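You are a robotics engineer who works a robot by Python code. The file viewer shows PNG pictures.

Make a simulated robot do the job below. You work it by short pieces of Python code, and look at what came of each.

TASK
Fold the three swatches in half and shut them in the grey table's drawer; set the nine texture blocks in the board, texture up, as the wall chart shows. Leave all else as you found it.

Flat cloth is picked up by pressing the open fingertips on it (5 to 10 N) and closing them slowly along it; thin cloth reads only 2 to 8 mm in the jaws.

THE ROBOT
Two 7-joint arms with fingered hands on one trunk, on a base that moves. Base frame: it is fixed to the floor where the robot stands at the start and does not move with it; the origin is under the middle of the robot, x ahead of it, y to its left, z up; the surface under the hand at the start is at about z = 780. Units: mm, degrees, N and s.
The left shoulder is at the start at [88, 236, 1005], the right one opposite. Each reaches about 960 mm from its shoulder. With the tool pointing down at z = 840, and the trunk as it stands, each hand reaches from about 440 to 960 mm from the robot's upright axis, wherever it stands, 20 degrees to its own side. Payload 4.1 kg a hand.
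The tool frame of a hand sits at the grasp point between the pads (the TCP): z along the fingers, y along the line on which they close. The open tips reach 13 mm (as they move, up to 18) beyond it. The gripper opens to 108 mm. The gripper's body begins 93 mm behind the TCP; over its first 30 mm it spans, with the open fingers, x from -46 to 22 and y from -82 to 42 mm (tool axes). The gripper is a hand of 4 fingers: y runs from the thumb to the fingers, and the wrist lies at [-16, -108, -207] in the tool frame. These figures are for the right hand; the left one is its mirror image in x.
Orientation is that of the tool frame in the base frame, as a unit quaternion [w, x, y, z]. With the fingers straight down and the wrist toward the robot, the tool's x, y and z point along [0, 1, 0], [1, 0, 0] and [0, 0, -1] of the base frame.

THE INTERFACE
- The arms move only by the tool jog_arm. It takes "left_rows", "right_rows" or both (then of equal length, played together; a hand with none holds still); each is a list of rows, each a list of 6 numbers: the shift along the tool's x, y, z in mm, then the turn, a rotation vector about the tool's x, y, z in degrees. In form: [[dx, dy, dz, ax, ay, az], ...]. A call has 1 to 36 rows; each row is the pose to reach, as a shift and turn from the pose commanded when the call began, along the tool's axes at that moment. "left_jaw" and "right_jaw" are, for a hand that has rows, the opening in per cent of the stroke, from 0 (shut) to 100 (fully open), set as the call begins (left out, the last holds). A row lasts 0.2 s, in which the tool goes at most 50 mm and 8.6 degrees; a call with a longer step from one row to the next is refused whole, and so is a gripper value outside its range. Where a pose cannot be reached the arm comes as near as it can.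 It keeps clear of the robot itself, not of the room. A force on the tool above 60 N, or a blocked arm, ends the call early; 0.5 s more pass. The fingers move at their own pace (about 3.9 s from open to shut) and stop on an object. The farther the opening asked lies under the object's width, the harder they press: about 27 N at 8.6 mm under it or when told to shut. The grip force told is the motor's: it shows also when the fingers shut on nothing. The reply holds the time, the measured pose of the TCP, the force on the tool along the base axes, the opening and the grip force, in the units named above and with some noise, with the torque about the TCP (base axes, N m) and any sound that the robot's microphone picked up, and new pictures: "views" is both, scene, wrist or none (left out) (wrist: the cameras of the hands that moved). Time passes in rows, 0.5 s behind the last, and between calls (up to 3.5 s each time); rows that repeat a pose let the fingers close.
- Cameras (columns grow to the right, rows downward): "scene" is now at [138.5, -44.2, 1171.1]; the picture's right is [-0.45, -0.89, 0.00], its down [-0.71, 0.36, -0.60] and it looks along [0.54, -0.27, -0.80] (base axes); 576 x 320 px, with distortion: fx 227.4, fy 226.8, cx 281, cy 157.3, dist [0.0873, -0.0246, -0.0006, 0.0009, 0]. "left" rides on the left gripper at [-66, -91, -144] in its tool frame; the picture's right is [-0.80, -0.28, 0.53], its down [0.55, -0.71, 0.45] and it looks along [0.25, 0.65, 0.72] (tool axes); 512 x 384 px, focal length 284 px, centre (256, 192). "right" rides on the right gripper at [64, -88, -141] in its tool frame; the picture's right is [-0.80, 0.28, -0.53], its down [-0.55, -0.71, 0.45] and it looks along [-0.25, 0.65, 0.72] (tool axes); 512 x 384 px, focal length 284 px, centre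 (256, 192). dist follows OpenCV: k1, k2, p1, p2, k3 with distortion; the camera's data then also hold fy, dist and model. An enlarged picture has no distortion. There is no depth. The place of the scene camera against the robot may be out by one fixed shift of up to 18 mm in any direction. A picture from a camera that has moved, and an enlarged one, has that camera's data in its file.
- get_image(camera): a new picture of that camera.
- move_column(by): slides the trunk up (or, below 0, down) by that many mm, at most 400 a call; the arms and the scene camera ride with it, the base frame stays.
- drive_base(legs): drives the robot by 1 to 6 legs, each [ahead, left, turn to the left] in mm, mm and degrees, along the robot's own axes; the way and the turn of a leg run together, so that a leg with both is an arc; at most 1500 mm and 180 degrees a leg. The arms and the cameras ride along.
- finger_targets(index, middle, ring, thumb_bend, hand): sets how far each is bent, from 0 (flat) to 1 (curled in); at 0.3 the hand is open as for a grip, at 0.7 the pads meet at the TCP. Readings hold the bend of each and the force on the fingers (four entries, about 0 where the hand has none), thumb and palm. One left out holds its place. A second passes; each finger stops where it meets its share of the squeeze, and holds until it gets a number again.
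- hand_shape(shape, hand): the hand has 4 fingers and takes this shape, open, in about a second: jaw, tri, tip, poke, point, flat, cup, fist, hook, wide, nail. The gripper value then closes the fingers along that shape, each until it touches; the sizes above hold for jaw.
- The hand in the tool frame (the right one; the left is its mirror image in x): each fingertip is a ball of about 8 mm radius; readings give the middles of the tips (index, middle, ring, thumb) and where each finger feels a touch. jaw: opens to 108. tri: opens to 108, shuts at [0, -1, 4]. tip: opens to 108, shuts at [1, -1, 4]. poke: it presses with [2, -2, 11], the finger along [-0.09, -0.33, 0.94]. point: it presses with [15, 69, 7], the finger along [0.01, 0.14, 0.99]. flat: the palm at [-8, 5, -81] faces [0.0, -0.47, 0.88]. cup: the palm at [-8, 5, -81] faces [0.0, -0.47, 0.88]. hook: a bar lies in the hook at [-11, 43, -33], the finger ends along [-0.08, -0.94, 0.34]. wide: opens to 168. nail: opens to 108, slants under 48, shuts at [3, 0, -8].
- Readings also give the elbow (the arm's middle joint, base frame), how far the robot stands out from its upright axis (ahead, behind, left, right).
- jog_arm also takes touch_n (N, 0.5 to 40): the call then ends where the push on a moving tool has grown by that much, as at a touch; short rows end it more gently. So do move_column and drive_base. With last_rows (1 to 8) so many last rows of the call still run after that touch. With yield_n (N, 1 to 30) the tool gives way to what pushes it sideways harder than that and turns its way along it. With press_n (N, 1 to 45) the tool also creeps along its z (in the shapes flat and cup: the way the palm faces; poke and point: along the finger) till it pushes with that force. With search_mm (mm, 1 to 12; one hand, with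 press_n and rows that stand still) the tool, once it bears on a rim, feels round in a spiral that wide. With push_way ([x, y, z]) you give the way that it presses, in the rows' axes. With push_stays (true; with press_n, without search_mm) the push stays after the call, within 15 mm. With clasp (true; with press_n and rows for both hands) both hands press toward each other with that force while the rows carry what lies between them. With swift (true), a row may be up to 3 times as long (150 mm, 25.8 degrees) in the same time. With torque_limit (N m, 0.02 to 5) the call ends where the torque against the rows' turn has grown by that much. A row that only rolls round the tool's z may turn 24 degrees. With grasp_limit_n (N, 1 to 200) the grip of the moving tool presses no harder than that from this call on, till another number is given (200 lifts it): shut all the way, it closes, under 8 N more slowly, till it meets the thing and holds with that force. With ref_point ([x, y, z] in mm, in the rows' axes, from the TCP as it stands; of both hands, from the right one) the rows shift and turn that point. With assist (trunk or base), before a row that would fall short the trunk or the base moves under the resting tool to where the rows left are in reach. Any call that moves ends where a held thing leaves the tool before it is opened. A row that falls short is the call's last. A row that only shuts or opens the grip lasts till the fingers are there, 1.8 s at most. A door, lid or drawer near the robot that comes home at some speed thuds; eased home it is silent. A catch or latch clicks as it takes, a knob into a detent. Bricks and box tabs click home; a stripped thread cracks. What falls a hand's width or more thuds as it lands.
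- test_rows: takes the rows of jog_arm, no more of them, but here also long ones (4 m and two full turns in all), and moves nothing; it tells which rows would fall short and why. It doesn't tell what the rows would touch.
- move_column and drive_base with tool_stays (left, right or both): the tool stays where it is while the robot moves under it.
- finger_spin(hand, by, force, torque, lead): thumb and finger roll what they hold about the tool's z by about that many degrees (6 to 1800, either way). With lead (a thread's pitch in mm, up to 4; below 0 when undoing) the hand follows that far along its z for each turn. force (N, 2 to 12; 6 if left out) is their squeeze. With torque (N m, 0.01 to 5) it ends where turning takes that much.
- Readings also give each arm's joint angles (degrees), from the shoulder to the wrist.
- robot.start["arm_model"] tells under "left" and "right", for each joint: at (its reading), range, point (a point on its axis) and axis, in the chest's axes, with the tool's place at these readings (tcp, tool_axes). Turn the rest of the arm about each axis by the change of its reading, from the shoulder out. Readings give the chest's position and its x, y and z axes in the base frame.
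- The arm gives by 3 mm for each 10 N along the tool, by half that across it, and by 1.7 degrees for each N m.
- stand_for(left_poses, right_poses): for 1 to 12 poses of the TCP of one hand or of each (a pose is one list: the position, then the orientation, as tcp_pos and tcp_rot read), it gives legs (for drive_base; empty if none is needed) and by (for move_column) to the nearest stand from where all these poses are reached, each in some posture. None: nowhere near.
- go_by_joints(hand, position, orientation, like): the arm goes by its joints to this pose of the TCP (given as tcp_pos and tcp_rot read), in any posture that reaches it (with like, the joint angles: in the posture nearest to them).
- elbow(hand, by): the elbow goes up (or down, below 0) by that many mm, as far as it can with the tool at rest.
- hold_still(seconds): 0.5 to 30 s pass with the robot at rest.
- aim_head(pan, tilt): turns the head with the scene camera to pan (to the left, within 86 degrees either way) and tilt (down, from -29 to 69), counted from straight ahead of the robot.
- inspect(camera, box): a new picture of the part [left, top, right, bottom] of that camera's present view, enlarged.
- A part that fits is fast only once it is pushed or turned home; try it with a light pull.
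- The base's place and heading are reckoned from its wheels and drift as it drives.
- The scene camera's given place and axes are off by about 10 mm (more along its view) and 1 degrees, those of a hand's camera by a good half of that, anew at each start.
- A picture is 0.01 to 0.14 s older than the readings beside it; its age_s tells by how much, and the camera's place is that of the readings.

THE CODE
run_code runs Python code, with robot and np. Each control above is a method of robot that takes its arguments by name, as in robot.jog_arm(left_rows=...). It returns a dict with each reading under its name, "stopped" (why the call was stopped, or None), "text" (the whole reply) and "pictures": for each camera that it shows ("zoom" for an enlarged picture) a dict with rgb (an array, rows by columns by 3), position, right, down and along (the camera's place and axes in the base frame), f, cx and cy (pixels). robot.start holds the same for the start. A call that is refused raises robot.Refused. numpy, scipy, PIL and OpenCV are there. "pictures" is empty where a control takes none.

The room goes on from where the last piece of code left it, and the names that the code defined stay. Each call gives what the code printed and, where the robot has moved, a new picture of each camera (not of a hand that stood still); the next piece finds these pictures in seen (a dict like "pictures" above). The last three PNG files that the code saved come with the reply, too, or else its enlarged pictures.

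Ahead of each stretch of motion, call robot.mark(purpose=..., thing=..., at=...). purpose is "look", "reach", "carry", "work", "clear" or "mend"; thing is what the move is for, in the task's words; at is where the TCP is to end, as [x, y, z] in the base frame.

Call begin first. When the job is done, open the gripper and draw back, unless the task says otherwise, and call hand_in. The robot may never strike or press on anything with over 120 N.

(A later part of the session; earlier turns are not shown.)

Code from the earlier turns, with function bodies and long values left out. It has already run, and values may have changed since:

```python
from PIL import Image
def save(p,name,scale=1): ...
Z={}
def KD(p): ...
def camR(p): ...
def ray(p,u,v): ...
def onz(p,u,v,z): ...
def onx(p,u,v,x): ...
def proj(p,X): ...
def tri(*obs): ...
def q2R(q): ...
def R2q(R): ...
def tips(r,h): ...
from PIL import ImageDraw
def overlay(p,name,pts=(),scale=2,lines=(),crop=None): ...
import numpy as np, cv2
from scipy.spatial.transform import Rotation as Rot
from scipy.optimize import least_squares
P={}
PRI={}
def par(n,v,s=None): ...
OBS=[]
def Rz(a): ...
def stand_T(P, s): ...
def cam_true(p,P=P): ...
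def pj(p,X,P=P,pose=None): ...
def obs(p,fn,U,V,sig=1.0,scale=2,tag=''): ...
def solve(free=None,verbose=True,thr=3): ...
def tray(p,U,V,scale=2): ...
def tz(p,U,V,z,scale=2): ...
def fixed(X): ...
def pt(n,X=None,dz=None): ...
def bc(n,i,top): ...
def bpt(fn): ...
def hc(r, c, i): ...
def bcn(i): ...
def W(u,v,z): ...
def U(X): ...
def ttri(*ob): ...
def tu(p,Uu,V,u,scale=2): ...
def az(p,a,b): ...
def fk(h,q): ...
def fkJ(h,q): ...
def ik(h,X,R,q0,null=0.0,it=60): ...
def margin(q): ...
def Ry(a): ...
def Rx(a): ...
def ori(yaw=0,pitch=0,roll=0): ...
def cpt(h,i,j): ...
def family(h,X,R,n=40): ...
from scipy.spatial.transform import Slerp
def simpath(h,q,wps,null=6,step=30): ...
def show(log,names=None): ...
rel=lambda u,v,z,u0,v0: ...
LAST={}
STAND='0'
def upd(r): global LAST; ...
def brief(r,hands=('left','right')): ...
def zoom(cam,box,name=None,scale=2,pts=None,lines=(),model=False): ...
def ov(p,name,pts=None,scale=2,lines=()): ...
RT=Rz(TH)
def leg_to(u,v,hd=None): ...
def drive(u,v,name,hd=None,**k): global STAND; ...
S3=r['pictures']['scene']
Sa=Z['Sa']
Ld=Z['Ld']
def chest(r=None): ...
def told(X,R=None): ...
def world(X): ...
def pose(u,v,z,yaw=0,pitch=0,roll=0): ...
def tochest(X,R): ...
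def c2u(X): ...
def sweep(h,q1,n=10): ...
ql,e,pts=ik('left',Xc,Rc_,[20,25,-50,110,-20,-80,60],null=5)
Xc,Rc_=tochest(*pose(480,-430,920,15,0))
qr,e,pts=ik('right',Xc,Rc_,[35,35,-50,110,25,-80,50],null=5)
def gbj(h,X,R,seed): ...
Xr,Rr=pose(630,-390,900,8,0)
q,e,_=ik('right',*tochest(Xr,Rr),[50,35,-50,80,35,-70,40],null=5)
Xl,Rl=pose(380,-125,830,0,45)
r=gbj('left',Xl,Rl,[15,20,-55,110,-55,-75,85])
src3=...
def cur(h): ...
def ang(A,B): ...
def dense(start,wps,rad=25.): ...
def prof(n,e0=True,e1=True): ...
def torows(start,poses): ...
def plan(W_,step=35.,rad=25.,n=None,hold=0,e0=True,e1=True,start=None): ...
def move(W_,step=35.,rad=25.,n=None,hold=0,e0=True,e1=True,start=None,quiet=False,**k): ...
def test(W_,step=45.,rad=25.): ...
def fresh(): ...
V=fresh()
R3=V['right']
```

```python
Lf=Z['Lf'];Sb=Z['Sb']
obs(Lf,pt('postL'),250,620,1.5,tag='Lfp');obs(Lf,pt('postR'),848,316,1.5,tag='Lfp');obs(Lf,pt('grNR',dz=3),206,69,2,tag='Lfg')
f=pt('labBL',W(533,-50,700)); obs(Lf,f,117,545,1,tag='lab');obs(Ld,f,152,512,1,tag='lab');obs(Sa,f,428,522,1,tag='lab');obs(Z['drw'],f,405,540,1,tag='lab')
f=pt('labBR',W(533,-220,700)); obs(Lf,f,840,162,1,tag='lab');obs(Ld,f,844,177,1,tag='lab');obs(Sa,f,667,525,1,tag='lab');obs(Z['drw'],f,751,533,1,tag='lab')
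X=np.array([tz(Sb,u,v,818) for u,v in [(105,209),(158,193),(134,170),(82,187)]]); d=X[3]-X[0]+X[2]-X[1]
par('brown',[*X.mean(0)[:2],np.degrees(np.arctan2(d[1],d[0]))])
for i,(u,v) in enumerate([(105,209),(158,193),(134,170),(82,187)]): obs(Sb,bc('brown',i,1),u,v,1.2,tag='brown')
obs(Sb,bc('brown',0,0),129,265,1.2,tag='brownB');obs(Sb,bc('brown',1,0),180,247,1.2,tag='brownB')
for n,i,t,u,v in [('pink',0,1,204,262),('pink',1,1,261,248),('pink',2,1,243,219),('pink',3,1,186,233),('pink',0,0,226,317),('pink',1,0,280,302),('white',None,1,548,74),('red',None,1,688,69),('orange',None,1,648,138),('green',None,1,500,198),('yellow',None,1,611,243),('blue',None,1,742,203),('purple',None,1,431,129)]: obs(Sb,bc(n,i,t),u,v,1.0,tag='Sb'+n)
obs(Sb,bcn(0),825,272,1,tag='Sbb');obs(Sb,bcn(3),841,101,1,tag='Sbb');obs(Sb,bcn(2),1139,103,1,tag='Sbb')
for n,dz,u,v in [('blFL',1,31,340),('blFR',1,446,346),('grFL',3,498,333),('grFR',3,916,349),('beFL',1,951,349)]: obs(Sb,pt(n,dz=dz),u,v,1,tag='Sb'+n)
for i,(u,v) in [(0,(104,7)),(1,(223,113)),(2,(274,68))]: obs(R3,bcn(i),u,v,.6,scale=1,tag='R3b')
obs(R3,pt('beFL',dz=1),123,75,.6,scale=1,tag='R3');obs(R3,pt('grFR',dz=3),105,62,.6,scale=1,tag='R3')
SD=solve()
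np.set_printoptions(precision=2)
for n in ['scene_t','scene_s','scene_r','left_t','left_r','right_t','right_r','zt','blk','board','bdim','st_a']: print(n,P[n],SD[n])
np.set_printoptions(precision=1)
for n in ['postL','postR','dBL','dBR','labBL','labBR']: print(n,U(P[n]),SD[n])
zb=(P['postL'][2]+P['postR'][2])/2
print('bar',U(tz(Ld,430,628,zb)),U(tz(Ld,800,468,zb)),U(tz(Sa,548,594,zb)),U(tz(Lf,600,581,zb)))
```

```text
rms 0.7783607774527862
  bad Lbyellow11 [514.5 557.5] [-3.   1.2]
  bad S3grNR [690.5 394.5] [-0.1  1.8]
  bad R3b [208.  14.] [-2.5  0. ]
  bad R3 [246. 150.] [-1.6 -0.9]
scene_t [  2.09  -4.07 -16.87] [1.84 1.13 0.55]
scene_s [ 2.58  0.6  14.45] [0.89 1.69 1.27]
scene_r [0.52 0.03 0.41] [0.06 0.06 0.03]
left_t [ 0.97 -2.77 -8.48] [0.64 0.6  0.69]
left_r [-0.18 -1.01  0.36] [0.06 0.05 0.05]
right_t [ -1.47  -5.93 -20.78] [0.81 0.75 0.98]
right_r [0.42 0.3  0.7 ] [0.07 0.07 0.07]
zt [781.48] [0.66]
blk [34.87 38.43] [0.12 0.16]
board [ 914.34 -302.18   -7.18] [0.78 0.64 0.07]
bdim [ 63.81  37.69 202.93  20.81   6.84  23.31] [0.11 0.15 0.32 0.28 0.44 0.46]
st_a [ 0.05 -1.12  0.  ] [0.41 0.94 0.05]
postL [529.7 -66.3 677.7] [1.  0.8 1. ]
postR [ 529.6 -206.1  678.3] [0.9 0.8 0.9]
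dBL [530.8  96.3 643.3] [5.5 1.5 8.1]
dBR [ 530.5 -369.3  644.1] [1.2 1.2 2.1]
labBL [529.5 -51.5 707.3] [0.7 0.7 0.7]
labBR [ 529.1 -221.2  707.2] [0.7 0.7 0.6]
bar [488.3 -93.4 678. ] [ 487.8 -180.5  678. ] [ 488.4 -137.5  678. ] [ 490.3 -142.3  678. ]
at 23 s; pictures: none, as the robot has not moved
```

```python
robot.mark(purpose='reach',thing='drawer handle',at=list(told(W(490,-145,677))))
r=move({'left':[pose(435,-145,715,0,55),pose(490,-145,677,0,55)]},n=13,left_jaw=40)
print(r['left_fingertips'],r['left_finger forces'])
```

```text
rows 13
t 26.0 stopped None
  left uvz [ 490.  -143.8  676.8] F [-2.2, 2.4, 1.2] open 43.4 grip 0.1 q [ 35  18 -84  63 -62 -71 128] elb [126.  137.6 864. ]
   ["left joints allow a turn about the tool's z of: [140.0, -90.0]", 'stops so far: 1']
[[-8.7, 29.1, 4.8], [10.0, 28.9, 3.2], [27.0, 29.5, -1.1], [2.1, -29.8, 1.4]] [0.0, 0.0, 0.1, 0.0, 0.0, 0.1]
at 26 s; pictures: scene, left
```

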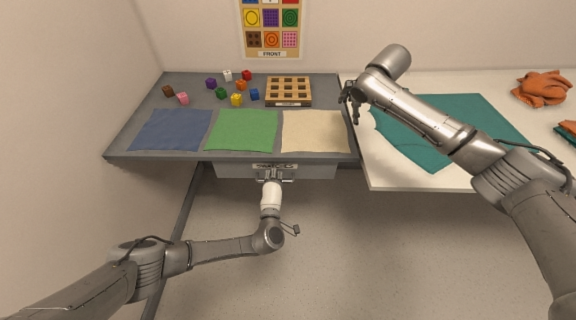

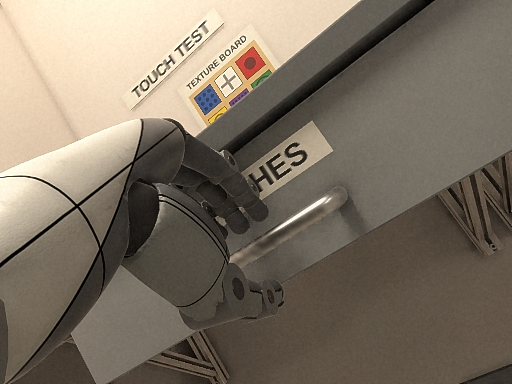

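```python
V=fresh(); X,R=cur('left')
ov(V['left'],'a.png',[world(X),P['postR']],lines=[[W(488.5,-80,678),W(488.5,-195,678)]])
r=upd(robot.jog_arm(left_rows=[[0,0,2,0,0,0],[0,0,4,0,0,0]]+[[0,0,5,0,0,0]]*7,left_jaw=0)); brief(r,['left'])
print(r['left_fingertips'],r['left_finger forces'])
```

```text
t 28.3 stopped None
  left uvz [ 497.  -142.7  671.2] F [7.3, 1.9, -0.3] open 2.9 grip 27.1 q [ 36  17 -84  61 -62 -70 129] elb [128.4 133.9 864. ]
   ["left joints allow a turn about the tool's z of: [140.0, -90.0]", 'stops so far: 1']
[[-11.2, 6.3, 3.1], [10.2, 5.8, 3.4], [26.9, 10.6, 0.6], [-2.7, -5.6, 1.9]] [16.7, 4.9, 3.1, 0.1, 23.3, 0.0]
at 28 s; pictures: scene, left, a.png
```

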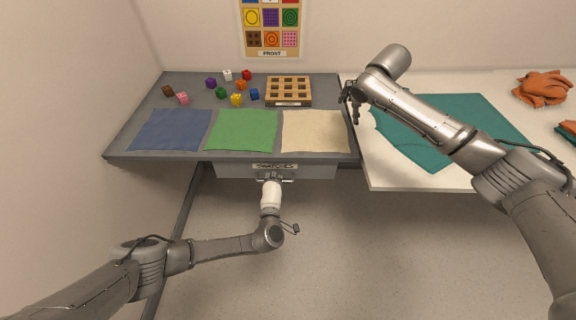

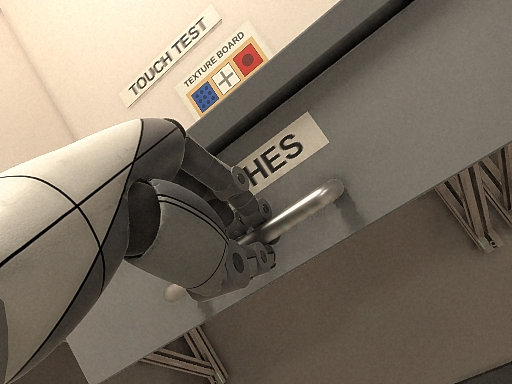

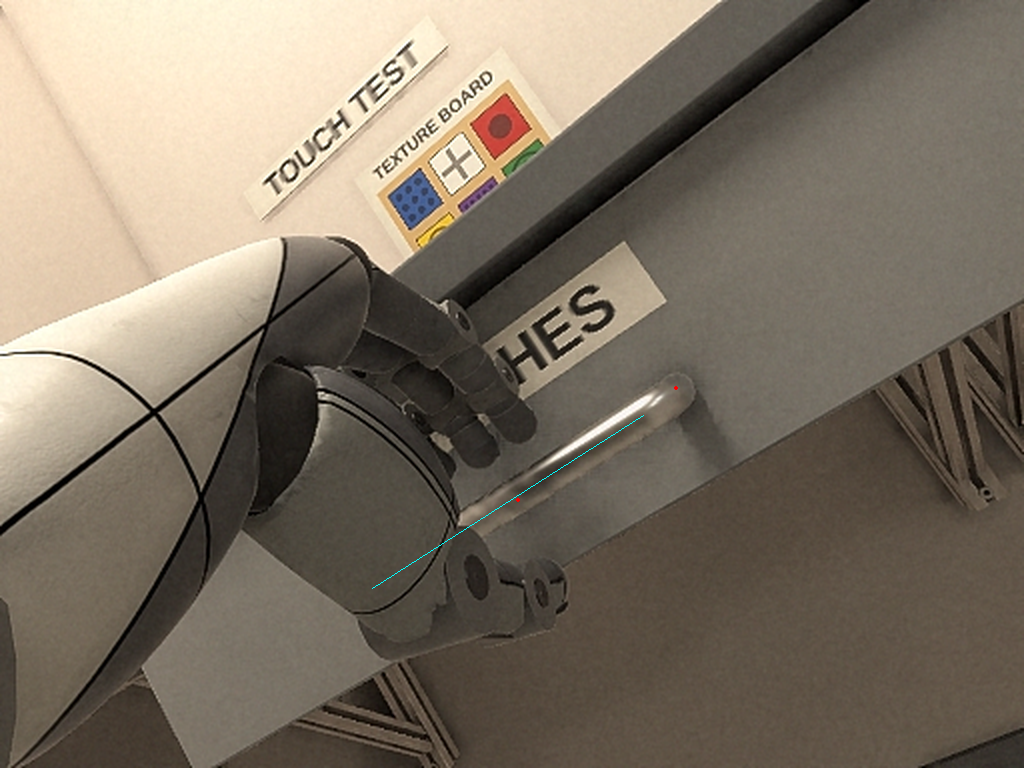

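```python
X,R=cur('left'); tgt=X+W(-200,0,0)
robot.mark(purpose='work',thing='drawer',at=list(tgt))
r=move({'left':[(tgt,R)]},step=18,yield_n=8)
print(r['left_fingertips'],r['left_finger forces'])
p=zoom('scene',[170,130,380,247],'Sc')
```

```text
rows 14
t 31.6 stopped None
  left uvz [ 297.1 -142.8  671.1] F [9.0, 2.5, -2.6] open 1.2 grip 27.0 q [ 18  22 -88  84 -75 -85 117] elb [ 17.7 181.6 819. ]
   ["left joints allow a turn about the tool's z of: [190.0, -100.0]", 'stops so far: 1']
[[-10.6, 7.5, 4.2], [8.6, 6.0, 3.0], [26.9, 10.6, 0.6], [-2.7, -5.6, 1.9]] [15.2, 5.2, 3.6, 0.0, 24.3, 0.0]
at 32 s; pictures: scene, left, Sc.png
```

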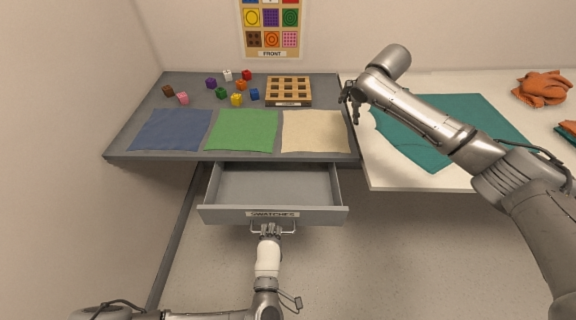

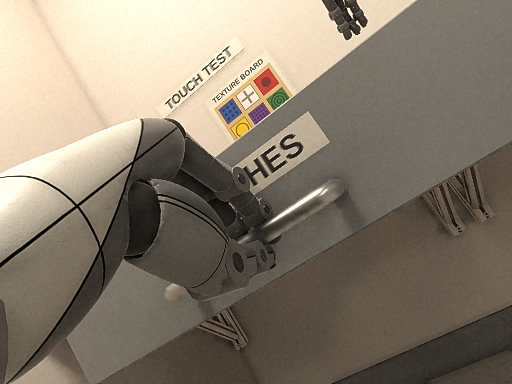

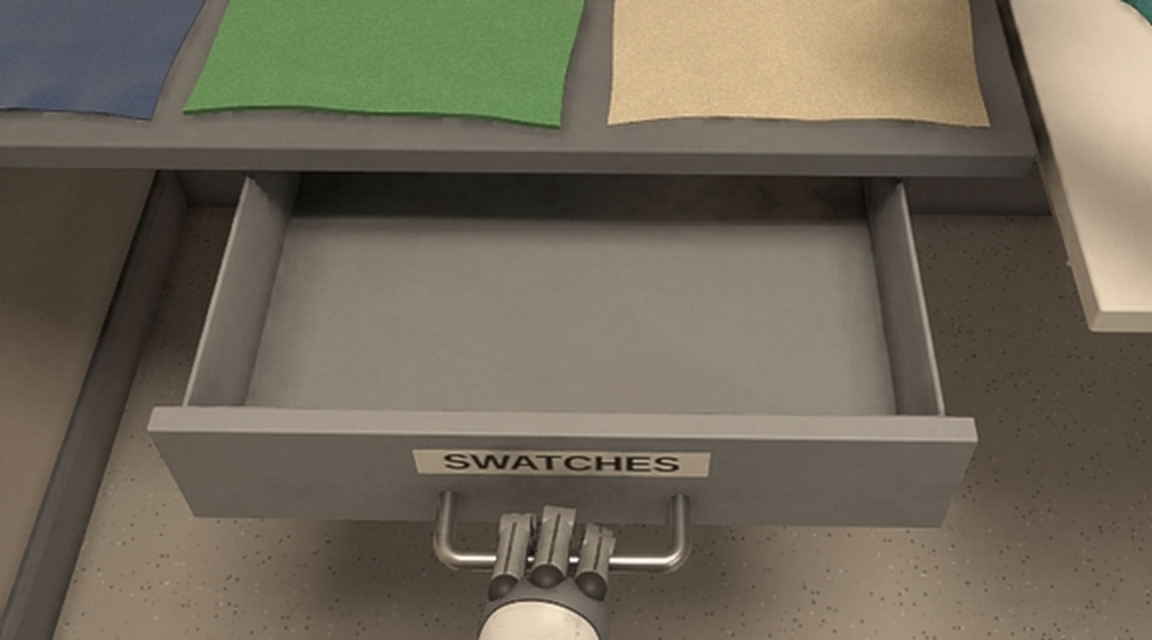

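```python
Sc=Z['Sc']
print('front top',tu(Sc,149,430,330),tu(Sc,977,442,330),'bottom',tu(Sc,193,516,330),tu(Sc,940,526,330))
zt_=tu(Sc,149,430,330)[2]
print('front top back',U(tz(Sc,154,408,zt_)),U(tz(Sc,974,419,zt_)))
for zf in [645,650,655,660]:
    print(zf,'floor BL',U(tz(Sc,290,218,zf)),'BR',U(tz(Sc,866,222,zf)),'FL',U(tz(Sc,246,405,zf)),'FR',U(tz(Sc,896,414,zf)))
for zs in [725,735,745]:
    print(zs,'side tops',U(tz(Sc,251,178,zs)),U(tz(Sc,190,404,zs)),U(tz(Sc,897,183,zs)),U(tz(Sc,938,414,zs)))
```

```text
front top [330.   94.1 753. ] [ 330.  -369.   751.4] bottom [330.   96.1 646.8] [ 330.  -368.4  647.1]
front top back [344.  95. 753.] [ 343.5 -369.4  753. ]
645 floor BL [570.9  80.9 645. ] BR [ 572.6 -352.4  645. ] FL [410.2  80.2 645. ] FR [ 409.5 -352.5  645. ]
650 floor BL [566.8  79.2 650. ] BR [ 568.6 -351.1  650. ] FL [407.3  78.5 650. ] FR [ 406.6 -351.3  650. ]
655 floor BL [562.8  77.5 655. ] BR [ 564.5 -349.9  655. ] FL [404.3  76.8 655. ] FR [ 403.6 -350.   655. ]
660 floor BL [558.7  75.8 660. ] BR [ 560.5 -348.7  660. ] FL [401.4  75.1 660. ] FR [ 400.7 -348.8  660. ]
725 side tops [541.4  86.9 725. ] [363.4  86.2 725. ] [ 542.6 -358.2  725. ] [ 362.9 -357.6  725. ]
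735 side tops [532.8  83.  735. ] [357.5  82.2 735. ] [ 533.9 -355.3  735. ] [ 357.  -354.8  735. ]
745 side tops [524.2  79.  745. ] [351.6  78.3 745. ] [ 525.3 -352.5  745. ] [ 351.1 -352.   745. ]
at 32 s; pictures: none, as the robot has not moved
```

```python
X,R=cur('left'); tgt=X+W(-30,0,0)
robot.mark(purpose='work',thing='drawer',at=list(tgt))
r=move({'left':[(tgt,R)]},step=5,e0=False,touch_n=10)
print(r['left_fingertips'],r['left_finger forces'])
```

```text
rows 8
t 33.7 stopped None
  left uvz [ 267.4 -142.8  671. ] F [9.6, 3.2, -2.5] open 1.2 grip 27.2 q [ 16  23 -89  86 -77 -86 116] elb [  0.2 184.4 815. ]
   ["left joints allow a turn about the tool's z of: [200.0, -100.0]", 'stops so far: 1']
[[-10.6, 7.5, 4.2], [8.6, 6.0, 3.0], [26.9, 10.6, 0.6], [-2.7, -5.6, 1.9]] [15.1, 5.3, 3.6, 0.0, 23.9, 0.0]
at 34 s; pictures: scene, left
```

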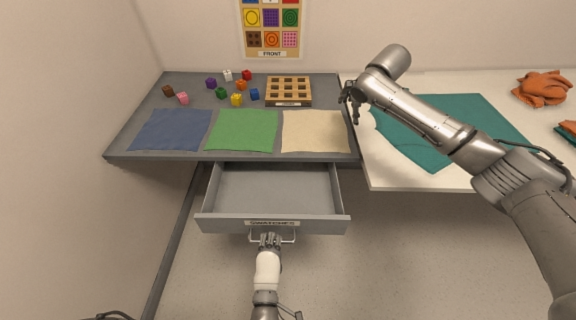

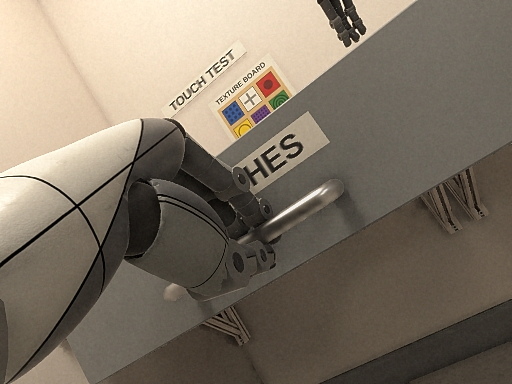

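```python
X,R=cur('left')
du,dv=85,120
WL=[(X+R@np.array([0,0,-50.]),R),pose(230,-135,800,0,45),pose(330,-95,880,-4,22),pose(650-du,85-dv,870,-8,0)]
WR=[pose(645-du,-108-dv,870,8,0)]
test({'left':WL,'right':WR})
robot.mark(purpose='clear',thing='drawer handle',at=list(WL[0][0]))
r=upd(robot.jog_arm(left_rows=[[0,0,-1,0,0,0],[0,0,-2,0,0,0],[0,0,-3,0,0,0],[0,0,-4,0,0,0],[0,0,-5,0,0,0],[0,0,-7,0,0,0]],left_jaw=36)); brief(r,['left'])
print(r['left_finger forces'])
if r['left_opening']>25:
    robot.mark(purpose='reach',thing='green swatch',at=list(told(W(670,85,800))))
    r=move({'left':WL,'right':WR},step=40,rad=40,right_jaw=45)
```

```text
every row is in reach
left fingertips at the last pose, as now bent (base frame): [[556.0, -117.0, 869.0], [560.0, -97.0, 870.0], [569.0, -81.0, 873.0], [546.0, -105.0, 871.0]]
right fingertips at the last pose, as now bent (base frame): [[588.0, -284.0, 867.0], [589.0, -303.0, 867.0], [589.0, -321.0, 871.0], [466.0, -302.0, 869.0]]
t 35.3 stopped None
  left uvz [ 257.7 -143.6  678. ] F [2.1, 2.4, -0.2] open 38.6 grip 0.1 q [ 15  23 -89  88 -78 -87 115] elb [ -4.1 186.9 814. ]
   ["left joints allow a turn about the tool's z of: [200.0, -100.0]", 'stops so far: 1']
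[0.1, 0.1, 0.1, 0.0, 0.1, 0.0]
rows 16
t 39.5 stopped None
  left uvz [564.4 -33.7 868.9] F [-3.2, 1.1, -1.1] open 38.6 grip 0.0 q [ 51  33 -46  96  32 -79  48] elb [209.  215.5 986. ]
  right uvz [ 559.8 -226.4  870. ] F [0.6, -3.1, 0.1] open 47.5 grip 0.0 q [ 54  28 -50  95  30 -82  55] elb [ 239.9 -510.3  989. ]
   ["left joints allow a turn about the tool's z of: [110.0, -40.0]", "right joints allow a turn about the tool's z of: [50.0, -110.0]", 'stops so far: 1']
at 40 s; pictures: scene, right, left
```

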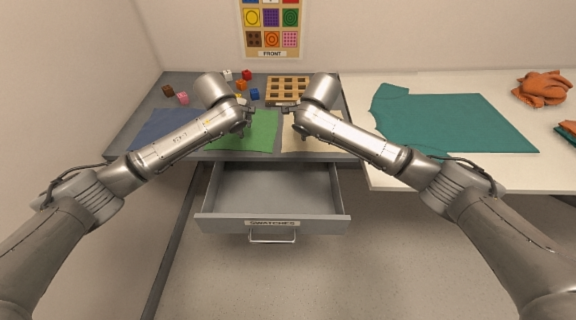

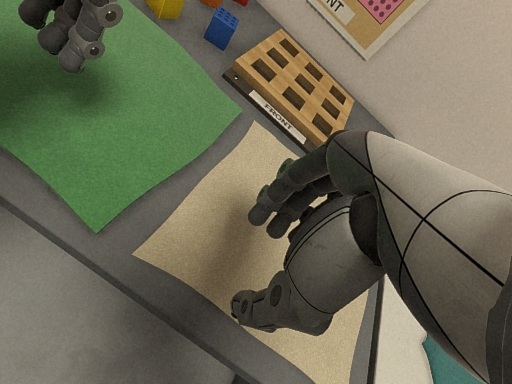

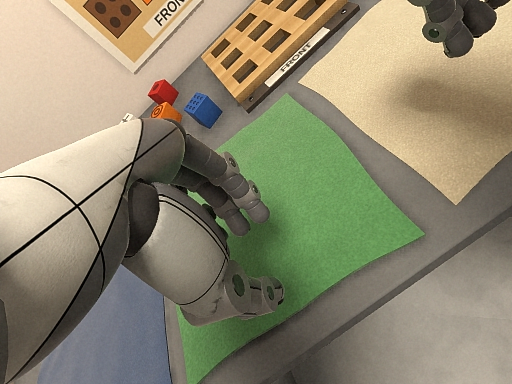

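```python
V=fresh(); L4=V['left']; R4=V['right']; S6=V['scene']
print(LAST['left_fingertips'],LAST['right_fingertips'])
obs(R4,pt('beNL',dz=1),132,254,.6,scale=1,tag='R4');obs(R4,pt('beFL',dz=1),254,120,.6,scale=1,tag='R4');obs(R4,pt('grFR',dz=3),241,109,.6,scale=1,tag='R4');obs(R4,pt('grNR',dz=3),96,231,.6,scale=1,tag='R4')
obs(L4,pt('beNL',dz=1),456,205,.6,scale=1,tag='L4');obs(L4,pt('beFL',dz=1),299,83,.6,scale=1,tag='L4');obs(L4,pt('grFR',dz=3),287,94,.6,scale=1,tag='L4');obs(L4,pt('grNR',dz=3),425,233,.6,scale=1,tag='L4')
robot.mark(purpose='reach',thing='green swatch',at=list(told(W(670,85,800))))
r=drive(-90,-50,'b'); brief(r)
```

```text
[[-8.3, 27.6, 4.3], [10.6, 28.0, 4.5], [28.1, 28.4, 0.3], [2.1, -28.1, 3.2]] [[8.3, 32.2, 4.0], [-10.7, 31.6, 3.7], [-27.4, 32.6, -0.7], [-2.4, -33.0, 2.7]]
leg [ 86.  119.8  -1.3]
base uv [-92.4 -53.1] -7.0 stands out [810.0, 290.0, 460.0, 420.0]
t 41.5 stopped None
  left uvz [649.8  73.5 869.9] F [-0.5, 1.8, -0.3] open 38.6 grip 0.1 q [ 51  33 -46  96  32 -79  48] elb [299.6 329.6 986. ]
  right uvz [ 641.2 -119.2  870.9] F [-0.2, -1.1, 0.5] open 47.5 grip 0.1 q [ 54  28 -50  95  30 -82  55] elb [ 317.5 -396.8  989. ]
   ['stops so far: 1']
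at 42 s; pictures: scene, right, left
```

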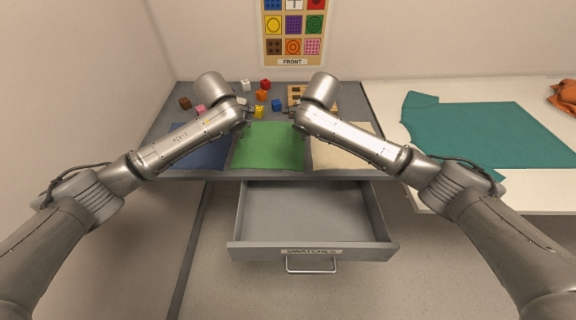

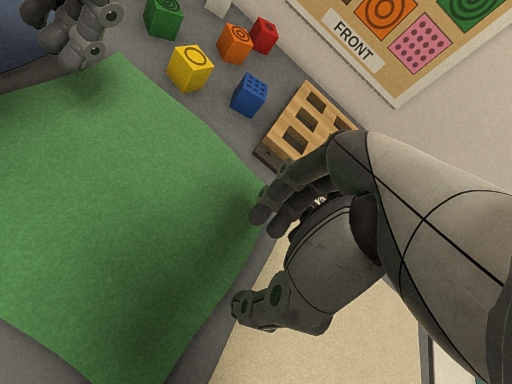

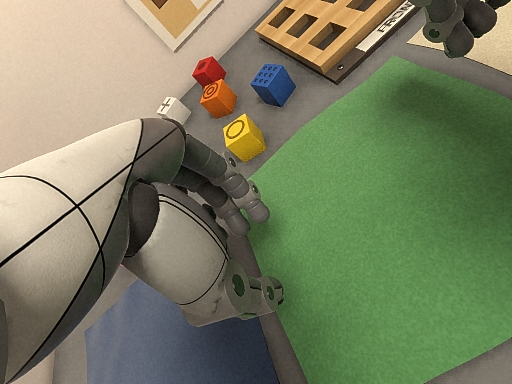

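```python
src4=r'''
from scipy.ndimage import map_coordinates, gaussian_filter
LOBS=[]   # line observations (p, fA, fB, uv, sig, tag)
def solve(free=None,verbose=True,thr=3,sel=None):
    names=[n for n in P if free is None or n in free]
    O=[o for o in OBS if sel is None or sel(o[0],o[4])]; L=[o for o in LOBS if sel is None or sel(o[0],o[5])]
    sz=[len(P[n]) for n in names]; ix=np.cumsum([0]+sz)
    fns={}
    for o in O: fns.setdefault(id(o[1]),o[1])
    for o in L: fns.setdefault(id(o[1]),o[1]); fns.setdefault(id(o[2]),o[2])
    fl=list(fns.values()); fi={k:i for i,k in enumerate(fns)}
    class Tr(dict):
        def __getitem__(s,k): s.used.add(k); return dict.__getitem__(s,k)
    dep=[]
    for f in fl:
        t=Tr(P); t.used=set(); f(t); dep.append(t.used)
    bydep={n:[i for i,d in enumerate(dep) if n in d] for n in names}
    G={}
    for k,o in enumerate(O): G.setdefault(id(o[0]),[o[0],[],[]])[1].append(k)
    for k,o in enumerate(L): G.setdefault(id(o[0]),[o[0],[],[]])[2].append(k)
    GG=[]
    for p,a,b in G.values():
        GG.append((p,np.array(a,int),np.array([fi[id(O[k][1])] for k in a],int),np.array([O[k][2] for k in a]).reshape(-1,2),np.array([O[k][3] for k in a]),
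                   np.array(b,int),np.array([fi[id(L[k][1])] for k in b],int),np.array([fi[id(L[k][2])] for k in b],int),np.array([L[k][3] for k in b]).reshape(-1,2),np.array([L[k][4] for k in b])))
    def un(x):
        Q=dict(P)
        for n,a,b in zip(names,ix[:-1],ix[1:]): Q[n]=x[a:b]
        return Q
    def ev(Q,XX):
        r1=np.zeros((len(O),2)); r2=np.zeros(len(L))
        for p,a,fa,uv,s,b,fA,fB,luv,ls in GG:
            ps=cam_true(p,Q)
            if len(a): r1[a]=(pj(p,XX[fa],Q,ps)-uv)/s[:,None]
            if len(b):
                A=pj(p,XX[fA],Q,ps);B=pj(p,XX[fB],Q,ps); d=B-A; d/=np.linalg.norm(d,axis=1)[:,None]; e=luv-A
                r2[b]=(d[:,0]*e[:,1]-d[:,1]*e[:,0])/ls
        return np.concatenate([r1.ravel(),r2]+[(Q[n]-PRI[n][0])/PRI[n][1] for n in names if n in PRI])
    def res(x):
        Q=un(x); return ev(Q,np.array([f(Q) for f in fl]))
    def jac(x):
        Q=un(x); XX=np.array([f(Q) for f in fl]); r0=ev(Q,XX); J=np.zeros((len(r0),len(x)))
        for n,a,b in zip(names,ix[:-1],ix[1:]):
            for j in range(a,b):
                y=x.copy(); y[j]+=1e-3; Q2=un(y); X2=XX.copy()
                for i in bydep[n]: X2[i]=fl[i](Q2)
                J[:,j]=(ev(Q2,X2)-r0)/1e-3
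        return J
    s=least_squares(res,np.concatenate([P[n] for n in names]),jac=jac,loss='soft_l1',f_scale=1.5,x_scale='jac',ftol=1e-6,max_nfev=30)
    Q=un(s.x); C=np.linalg.pinv(s.jac.T@s.jac); sd=np.sqrt(np.diag(C)); SD={}
    for n,a,b in zip(names,ix[:-1],ix[1:]): P[n]=Q[n].copy(); SD[n]=sd[a:b]
    rr=res(s.x); r=rr[:2*len(O)].reshape(-1,2); rl=rr[2*len(O):2*len(O)+len(L)]
    solve.lres=list(zip(L,rl))
    if verbose:
        print('rms pts %.2f (%d) lines %.2f (%d)'%(np.sqrt((r**2).mean()) if len(O) else 0,len(O),np.sqrt((rl**2).mean()) if len(L) else 0,len(L)))
        for o,e in zip(O,r):
            if np.linalg.norm(e)>thr: print('  bad',o[4],o[2]*2,e*o[3])
    return SD
def prune(thr=3):
    bad={id(o) for o,e in solve.lres if abs(e)>thr}; LOBS[:]=[o for o in LOBS if id(o) not in bad]; return len(bad)
def find_edge(p,fA,fB,rng_=6,tag='',sig=0.6,ming=3.0,add=True,frac=(0.15,0.85)):
    if 'g' not in p: p['g']=gaussian_filter(np.asarray(p['rgb'],float),(0.8,0.8,0))
    im=p['g']; H,W_=im.shape[:2]
    A,B=pj(p,np.array([fA(P),fB(P)])); L=np.linalg.norm(B-A)
    if L<10: return None
    d=(B-A)/L; nrm=np.array([-d[1],d[0]]); ns=int(np.clip(L/3,8,30)); ss=np.linspace(frac[0],frac[1],ns)*L
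    offs=np.arange(-rng_-1,rng_+1.01,0.25); C=A+ss[:,None]*d
    ok=(C[:,0]>rng_+2)&(C[:,0]<W_-rng_-3)&(C[:,1]>rng_+2)&(C[:,1]<H-rng_-3)
    if ok.sum()<6: return None
    ss=ss[ok];C=C[ok]; pts=C[:,None,:]+offs[None,:,None]*nrm
    prof_=np.stack([map_coordinates(im[:,:,c],[pts[...,1],pts[...,0]],order=1) for c in range(3)],-1)
    g=np.linalg.norm(prof_[:,8:]-prof_[:,:-8],axis=-1)/2; o=offs[4:-4]
    g2=g*np.exp(-0.5*(o/(rng_*1.0))**2); k=g2.argmax(1); t=[]
    for i,kk in enumerate(k):
        a,b=max(kk-4,0),min(kk+5,len(o)); kk=a+g[i,a:b].argmax(); a,b=max(kk-5,0),min(kk+6,len(o)); w=np.clip(g[i,a:b]-0.6*g[i,kk],0,None); t.append((o[a:b]*w).sum()/(w.sum()+1e-9))
    t=np.array(t); gm=g[np.arange(len(k)),k]; best=None
    for i in range(len(t)):
        for j in range(i+3,len(t)):
            m=(t[j]-t[i])/(ss[j]-ss[i])
            if abs(m)>0.15: continue
            inl=(np.abs(t[i]+m*(ss-ss[i])-t)<0.6)&(gm>ming)
            if best is None or inl.sum()>best.sum(): best=inl
    if best is None or best.sum()<max(6,0.6*len(t)): return None
    c=np.polyfit(ss[best],t[best],1); out=[]
    for s_ in np.percentile(ss[best],[15,85]):
        uv=A+s_*d+np.polyval(c,s_)*nrm; out.append(uv)
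        if add: LOBS.append((p,fA,fB,uv,sig,tag))
    return out
HC={(r,c):[hc(r,c,i) for i in range(4)] for r in range(3) for c in range(3)}; BCN=[bcn(i) for i in range(4)]
BC={}
def bcs(n):
    if n not in BC: BC[n]=([bc(n,i,1) for i in range(4)],[bc(n,i,0) for i in range(4)])
    return BC[n]
def board_edges(p,rng_=6,holes=None,outer=True,sig=0.6):
    k=0
    for rc,f in HC.items():
        if holes is not None and rc not in holes: continue
        for i in range(4): k+=find_edge(p,f[i],f[(i+1)%4],rng_,'hole',sig) is not None
    if outer:
        for i in range(4): k+=find_edge(p,BCN[i],BCN[(i+1)%4],rng_,'board',sig) is not None
    return k
def block_edges(p,n,rng_=6,sig=0.6):
    T,B=bcs(n); o,_=cam_true(p); k=0; c=bc(n,None,0)(P); vis=[]
    for i in range(4):
        m=(B[i](P)+B[(i+1)%4](P))/2; nn=m-c; vis.append(nn@(o-m)/np.linalg.norm(nn)/np.linalg.norm(o-m))
    for i in range(4):
        j=(i+1)%4
        if abs(vis[i])>0.08: k+=find_edge(p,T[i],T[j],rng_,n,sig) is not None
        if vis[i]>0.15: k+=find_edge(p,B[i],B[j],rng_,n,sig*1.5) is not None
        if vis[i]*vis[i-1]<0 and min(abs(vis[i]),abs(vis[i-1]))>0.08: k+=find_edge(p,T[i],B[i],rng_,n,sig) is not None
    return k
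def droplines(p,tag=None): LOBS[:]=[o for o in LOBS if not (o[0] is p and (tag is None or o[5]==tag))]
def model_lines(blocks=(),board=True):
    L=[]
    if board:
        for f in list(HC.values())+[BCN]: L.append([g(P) for g in f+f[:1]])
    for n in blocks:
        T,B=bcs(n); L.append([g(P) for g in T+T[:1]])
        for i in range(4): L.append([T[i](P),B[i](P)])
    return L
def box_for(p,X,m=12):
    uv=pj(p,np.array(X)); H,W_=p['rgb'].shape[:2]; lo=uv.min(0)-m; hi=uv.max(0)+m; c=(lo+hi)/2; s=max((hi-lo)[0]/W_,(hi-lo)[1]/H,1/6.); s=min(s,1)
    hw=np.array([W_,H])*s/2; c=np.clip(c,hw,np.array([W_,H])-hw); return [*(c-hw),*(c+hw)]
'''
exec(src4); open('edge.py','w').write(src4)
V=fresh(); L5=V['left']; R5=V['right']; S7=V['scene']
BL=['purple','green','yellow','white','orange','red','blue','pink','brown']
a=zoom('left',[185,0,425,180],'Lg'); b=zoom('right',[130,0,370,180],'Rg'); c=zoom('scene',[160,70,400,203],'Sd')
for it in range(2):
    for p in (a,b,c):
        droplines(p); k=board_edges(p,[8,3][it]) if p is not c else 0
        for n in ['yellow','blue','orange','red']: k+=block_edges(p,n,[8,3][it])
        print(k,end=' ')
    SD=solve(['st_b'],sel=lambda p,t:p.get('stand')=='b'); print(P['st_b'])
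ov(a,'Lg.png',lines=model_lines(BL)); ov(b,'Rg.png',lines=model_lines(BL))
ov(c,'Sd.png',pts=[pt(n,dz=2)(P) for n in ['grNL','grNR','grFL','grFR','beNL','blNR']],lines=model_lines(BL))
```

```text
41 44 24 rms pts 0.00 (0) lines 2.23 (218)
[ 0.2 -5.   0.2]
46 48 29 rms pts 0.00 (0) lines 1.40 (246)
[ 0.3 -4.   0.1]
at 42 s; pictures: Lg.png, Rg.png, Sd.png
```

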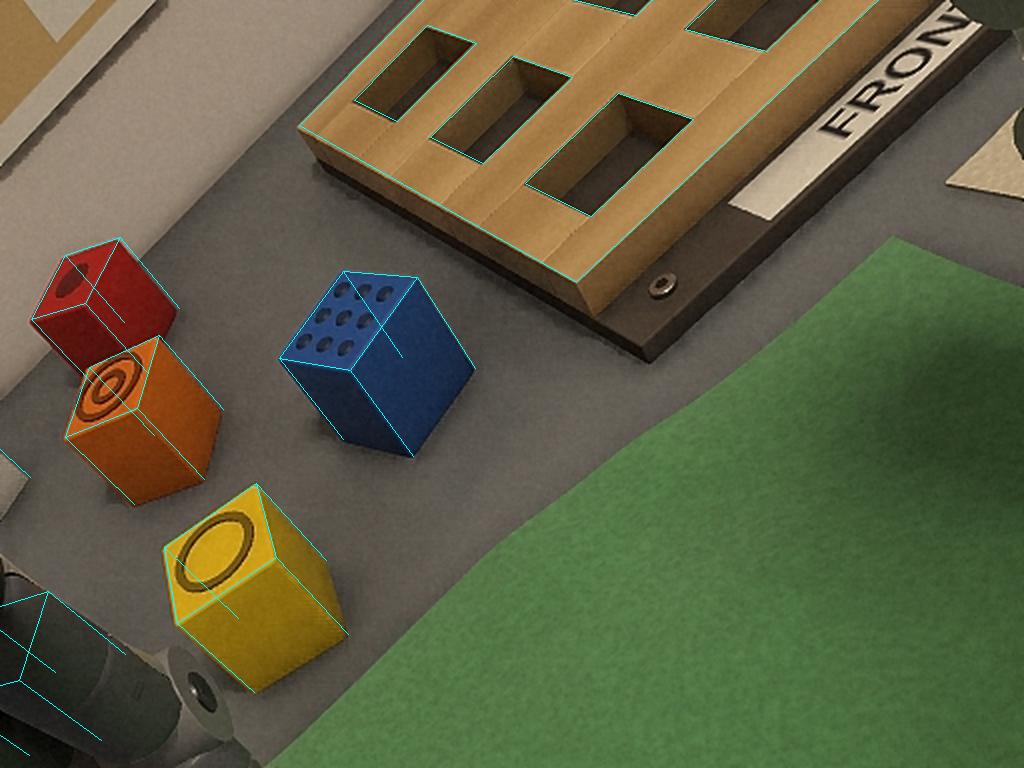

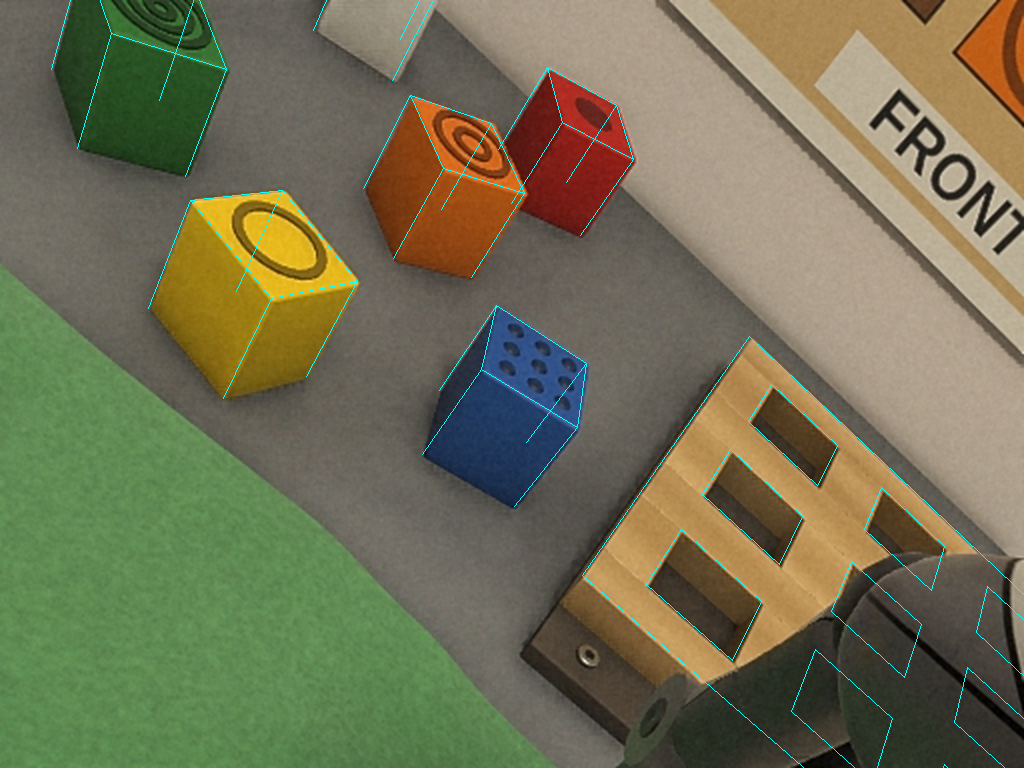

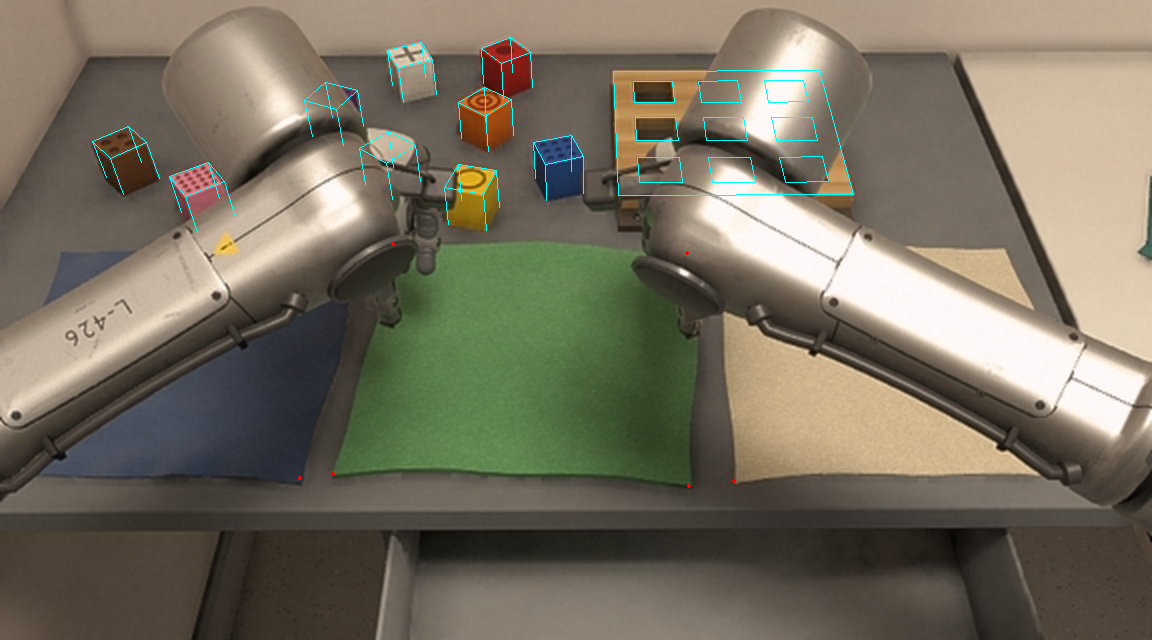

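```python
print(prune(3))
SD=solve()
np.set_printoptions(precision=2)
for n in ['scene_t','scene_s','scene_r','left_t','left_r','right_t','right_r','zt','blk','board','bdim','st_a','st_b']: print(n,P[n],SD[n])
np.set_printoptions(precision=1)
def topview(p,u0,u1,v0,v1,z,res=1.0):
    uu,vv=np.meshgrid(np.arange(u1,u0,-res),np.arange(v1,v0,-res),indexing='ij')
    X=np.stack([uu,vv,np.full_like(uu,z,dtype=float)],-1).reshape(-1,3)@RT.T
    uv=pj(p,X).reshape(*uu.shape,2).astype(np.float32)
    return cv2.remap(np.asarray(p['rgb']).astype(np.uint8),uv[...,0],uv[...,1],cv2.INTER_CUBIC)
def gridimg(img,u0,u1,v0,v1,res,name,st_=50):
    im=Image.fromarray(img); d=ImageDraw.Draw(im)
    for u in range(int(np.ceil(u0/st_))*st_,int(u1),st_):
        y=(u1-u)/res; d.text((2,y-10),str(u),fill=(255,255,0))
        for v in range(int(np.ceil(v0/st_))*st_,int(v1),st_):
            x=(v1-v)/res; d.line([x-3,y,x+3,y],fill=(255,0,0)); d.line([x,y-3,x,y+3],fill=(255,0,0))
    for v in range(int(np.ceil(v0/st_))*st_,int(v1),st_): d.text(((v1-v)/res+2,2),str(v),fill=(255,255,0))
    im.save(name)
zt=P['zt'][0]
img=topview(S3,500,840,-450,430,zt+2,0.7); gridimg(img,500,840,-450,430,0.7,'top.png')
img=topview(Sa,500,840,-450,430,zt+2,0.7); gridimg(img,500,840,-450,430,0.7,'top2.png')
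for n in ['tNR','beNR','beFR','beFL','beNL','grNR','grFR','grFL','grNL','blNR','blFR','blFL','blNL']: print(n,U([*P[n],0])[:2])
```

```text
4
rms pts 0.86 (375) lines 0.56 (242)
  bad Rpl [296.5 195.5] [ 2.2 -2.5]
  bad Lbyellow11 [514.5 557.5] [-2.8  1.2]
  bad S3grNR [690.5 394.5] [-0.2  1.8]
  bad S3grFR [691.5 282.5] [-1.5  0.6]
  bad R3b [208.  14.] [-2.4  0.1]
  bad R3b [446. 226.] [0.8 2. ]
  bad R4 [482. 218.] [1.7 1.8]
  bad R4 [192. 462.] [0.6 2.7]
scene_t [  2.21  -4.26 -17.3 ] [1.81 1.13 0.52]
scene_s [ 4.64  0.93 13.69] [0.79 1.61 1.24]
scene_r [0.47 0.09 0.44] [0.05 0.05 0.03]
left_t [ 0.65 -3.16 -7.7 ] [0.58 0.56 0.7 ]
left_r [-0.18 -0.9   0.51] [0.04 0.04 0.04]
right_t [ -1.24  -6.2  -19.51] [0.63 0.59 0.75]
right_r [0.49 0.27 0.5 ] [0.05 0.05 0.04]
zt [781.27] [0.68]
blk [35.08 38.4 ] [0.08 0.12]
board [ 913.02 -301.8    -7.21] [0.68 0.62 0.05]
bdim [ 63.55  37.63 202.42  21.21   7.09  22.68] [0.08 0.11 0.23 0.25 0.49 0.45]
st_a [ 0.29 -2.01  0.1 ] [0.31 0.89 0.05]
st_b [ 0.34 -2.16  0.01] [0.26 1.07 0.06]
tNR [ 521.8 -434.1]
beNR [ 543.4 -408.1]
beFR [ 792.2 -410.3]
beFL [ 793.1 -162.7]
beNL [ 542.4 -159.2]
grNR [ 538.7 -127.7]
grFR [ 788.8 -141.7]
grFL [802.4 106.3]
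grNL [550.1 119.4]
blNR [545.9 141.3]
blFR [794.2 137.4]
blFL [794.8 385.8]
blNL [546.4 386.5]
at 42 s; pictures: top.png, top2.png
```

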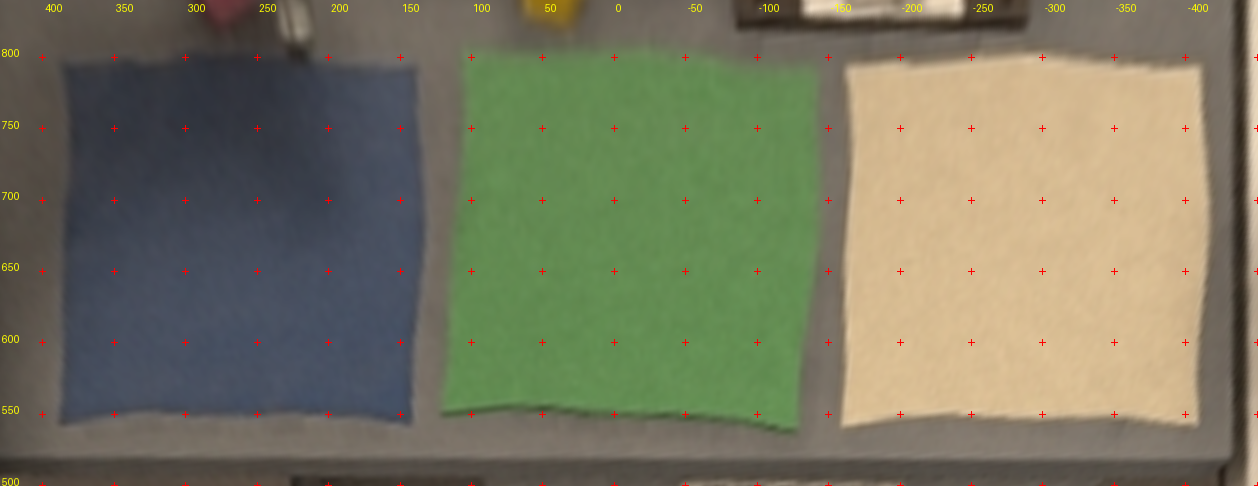

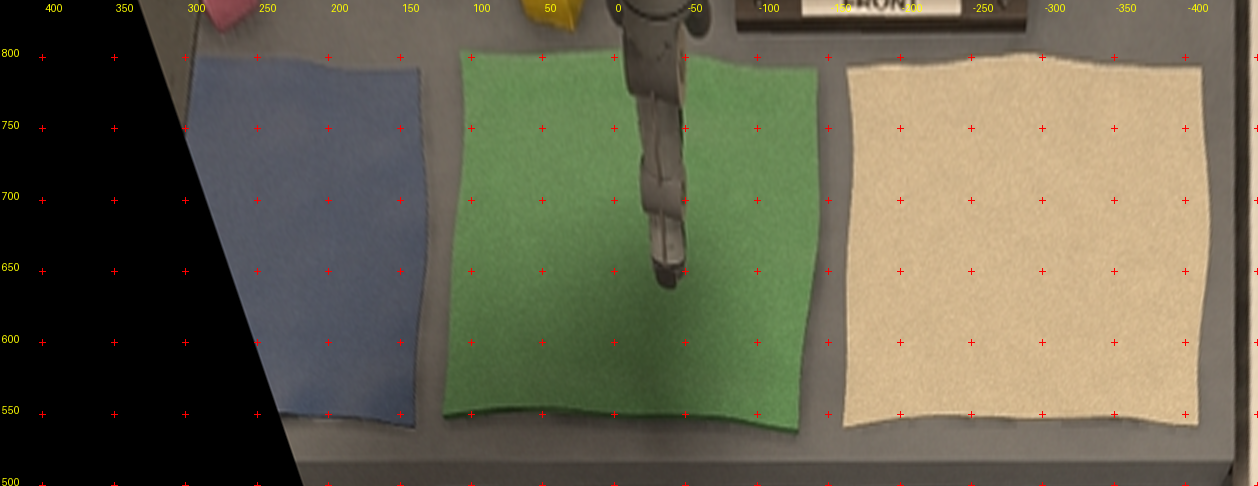

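```python
gl=pose(677.5,80,805,-9,1); gr=pose(667,-110,805,3,1)
robot.mark(purpose='reach',thing='green swatch',at=list(gl[0]-[0,0,8]))
r=move({'left':[pose(677.5,80,830,-9,1),gl],'right':[pose(667,-110,830,3,1),gr]},step=22,rad=15,left_jaw=52,right_jaw=52)
Z0=[[0,0,0,0,0,0]]
r=upd(robot.jog_arm(left_rows=Z0*8,right_rows=Z0*8,press_n=8)); brief(r)
for h in ['left','right']: print(r[h+'_fingertips'],r[h+'_finger forces'])
```

```text
rows 5
t 43.5 stopped None
  left uvz [677.4  82.6 805.1] F [-1.7, 2.0, -0.1] open 54.7 grip 0.1 q [ 48  30 -48  85  29 -68  45] elb [292.4 314.5 966. ]
  right uvz [ 666.6 -107.8  805. ] F [-1.2, 0.2, 2.7] open 54.7 grip 0.1 q [ 52  23 -53  83  23 -74  58] elb [ 310.5 -365.4  964. ]
   ["left joints allow a turn about the tool's z of: [90.0, -40.0]", "right joints allow a turn about the tool's z of: [40.0, -100.0]", 'stops so far: 1']
t 45.4 stopped None
  left uvz [677.9  81.9 795. ] F [-1.7, 0.5, 7.5] open 56.4 grip 0.0 q [ 48  29 -48  84  29 -67  45] elb [290.7 311.3 962. ]
  right uvz [ 666.6 -107.9  795.3] F [-0.9, -0.8, 3.8] open 55.2 grip 0.0 q [ 51  22 -54  82  22 -73  58] elb [ 308.3 -363.7  961. ]
   ["left joints allow a turn about the tool's z of: [80.0, -40.0]", "right joints allow a turn about the tool's z of: [40.0, -100.0]", 'stops so far: 1']
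[[-9.2, 35.3, 4.3], [9.7, 35.9, 4.1], [27.0, 36.0, -0.1], [3.6, -36.8, 3.4]] [0.0, 0.0, 0.1, 0.0, 0.0, 0.0]
[[9.1, 34.9, 4.3], [-9.8, 34.7, 3.4], [-27.3, 36.2, 0.5], [-4.4, -37.1, 2.4]] [0.0, 0.0, 0.0, 0.1, 0.0, 0.0]
at 45 s; pictures: scene, right, left
```

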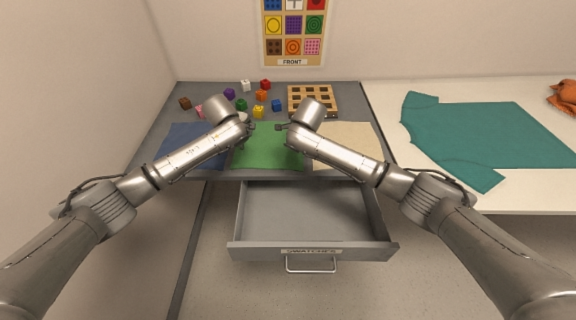

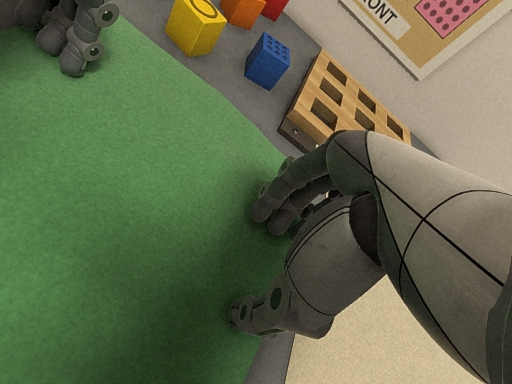

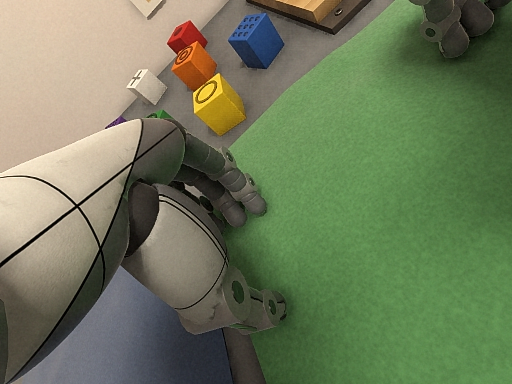

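```python
robot.mark(purpose='work',thing='green swatch',at=list(cur('left')[0]))
r=upd(robot.jog_arm(left_rows=Z0*12,right_rows=[[0,0,0.8,0,0,0]]*12,press_n=8,left_jaw=0,right_jaw=0)); brief(r)
for h in ['left','right']: print(r[h+'_fingertips'],r[h+'_finger forces'])
```

```text
t 50.9 stopped None
  left uvz [677.6  81.5 799.5] F [-1.5, -0.6, 8.1] open 0.0 grip 26.3 q [ 48  29 -48  84  29 -67  45] elb [291.6 311.4 963. ]
  right uvz [ 665.2 -107.2  795.6] F [-3.3, 0.8, 7.3] open 0.0 grip 26.4 q [ 51  22 -53  82  22 -73  58] elb [ 308.2 -362.7  960. ]
   ["left joints allow a turn about the tool's z of: [90.0, -40.0]", "right joints allow a turn about the tool's z of: [40.0, -90.0]", 'stops so far: 1']
[[-8.8, 1.5, 5.1], [9.2, 3.0, 6.2], [28.0, 0.1, -0.4], [0.4, -11.6, 2.8]] [0.1, 0.0, 0.1, 0.0, 0.0, 0.0]
[[9.0, -0.6, 3.3], [-11.1, 0.1, 3.6], [-27.6, 0.4, 0.2], [0.1, -17.6, 1.9]] [0.0, 0.0, 0.1, 0.1, 0.0, 0.0]
at 51 s; pictures: scene, right, left
```

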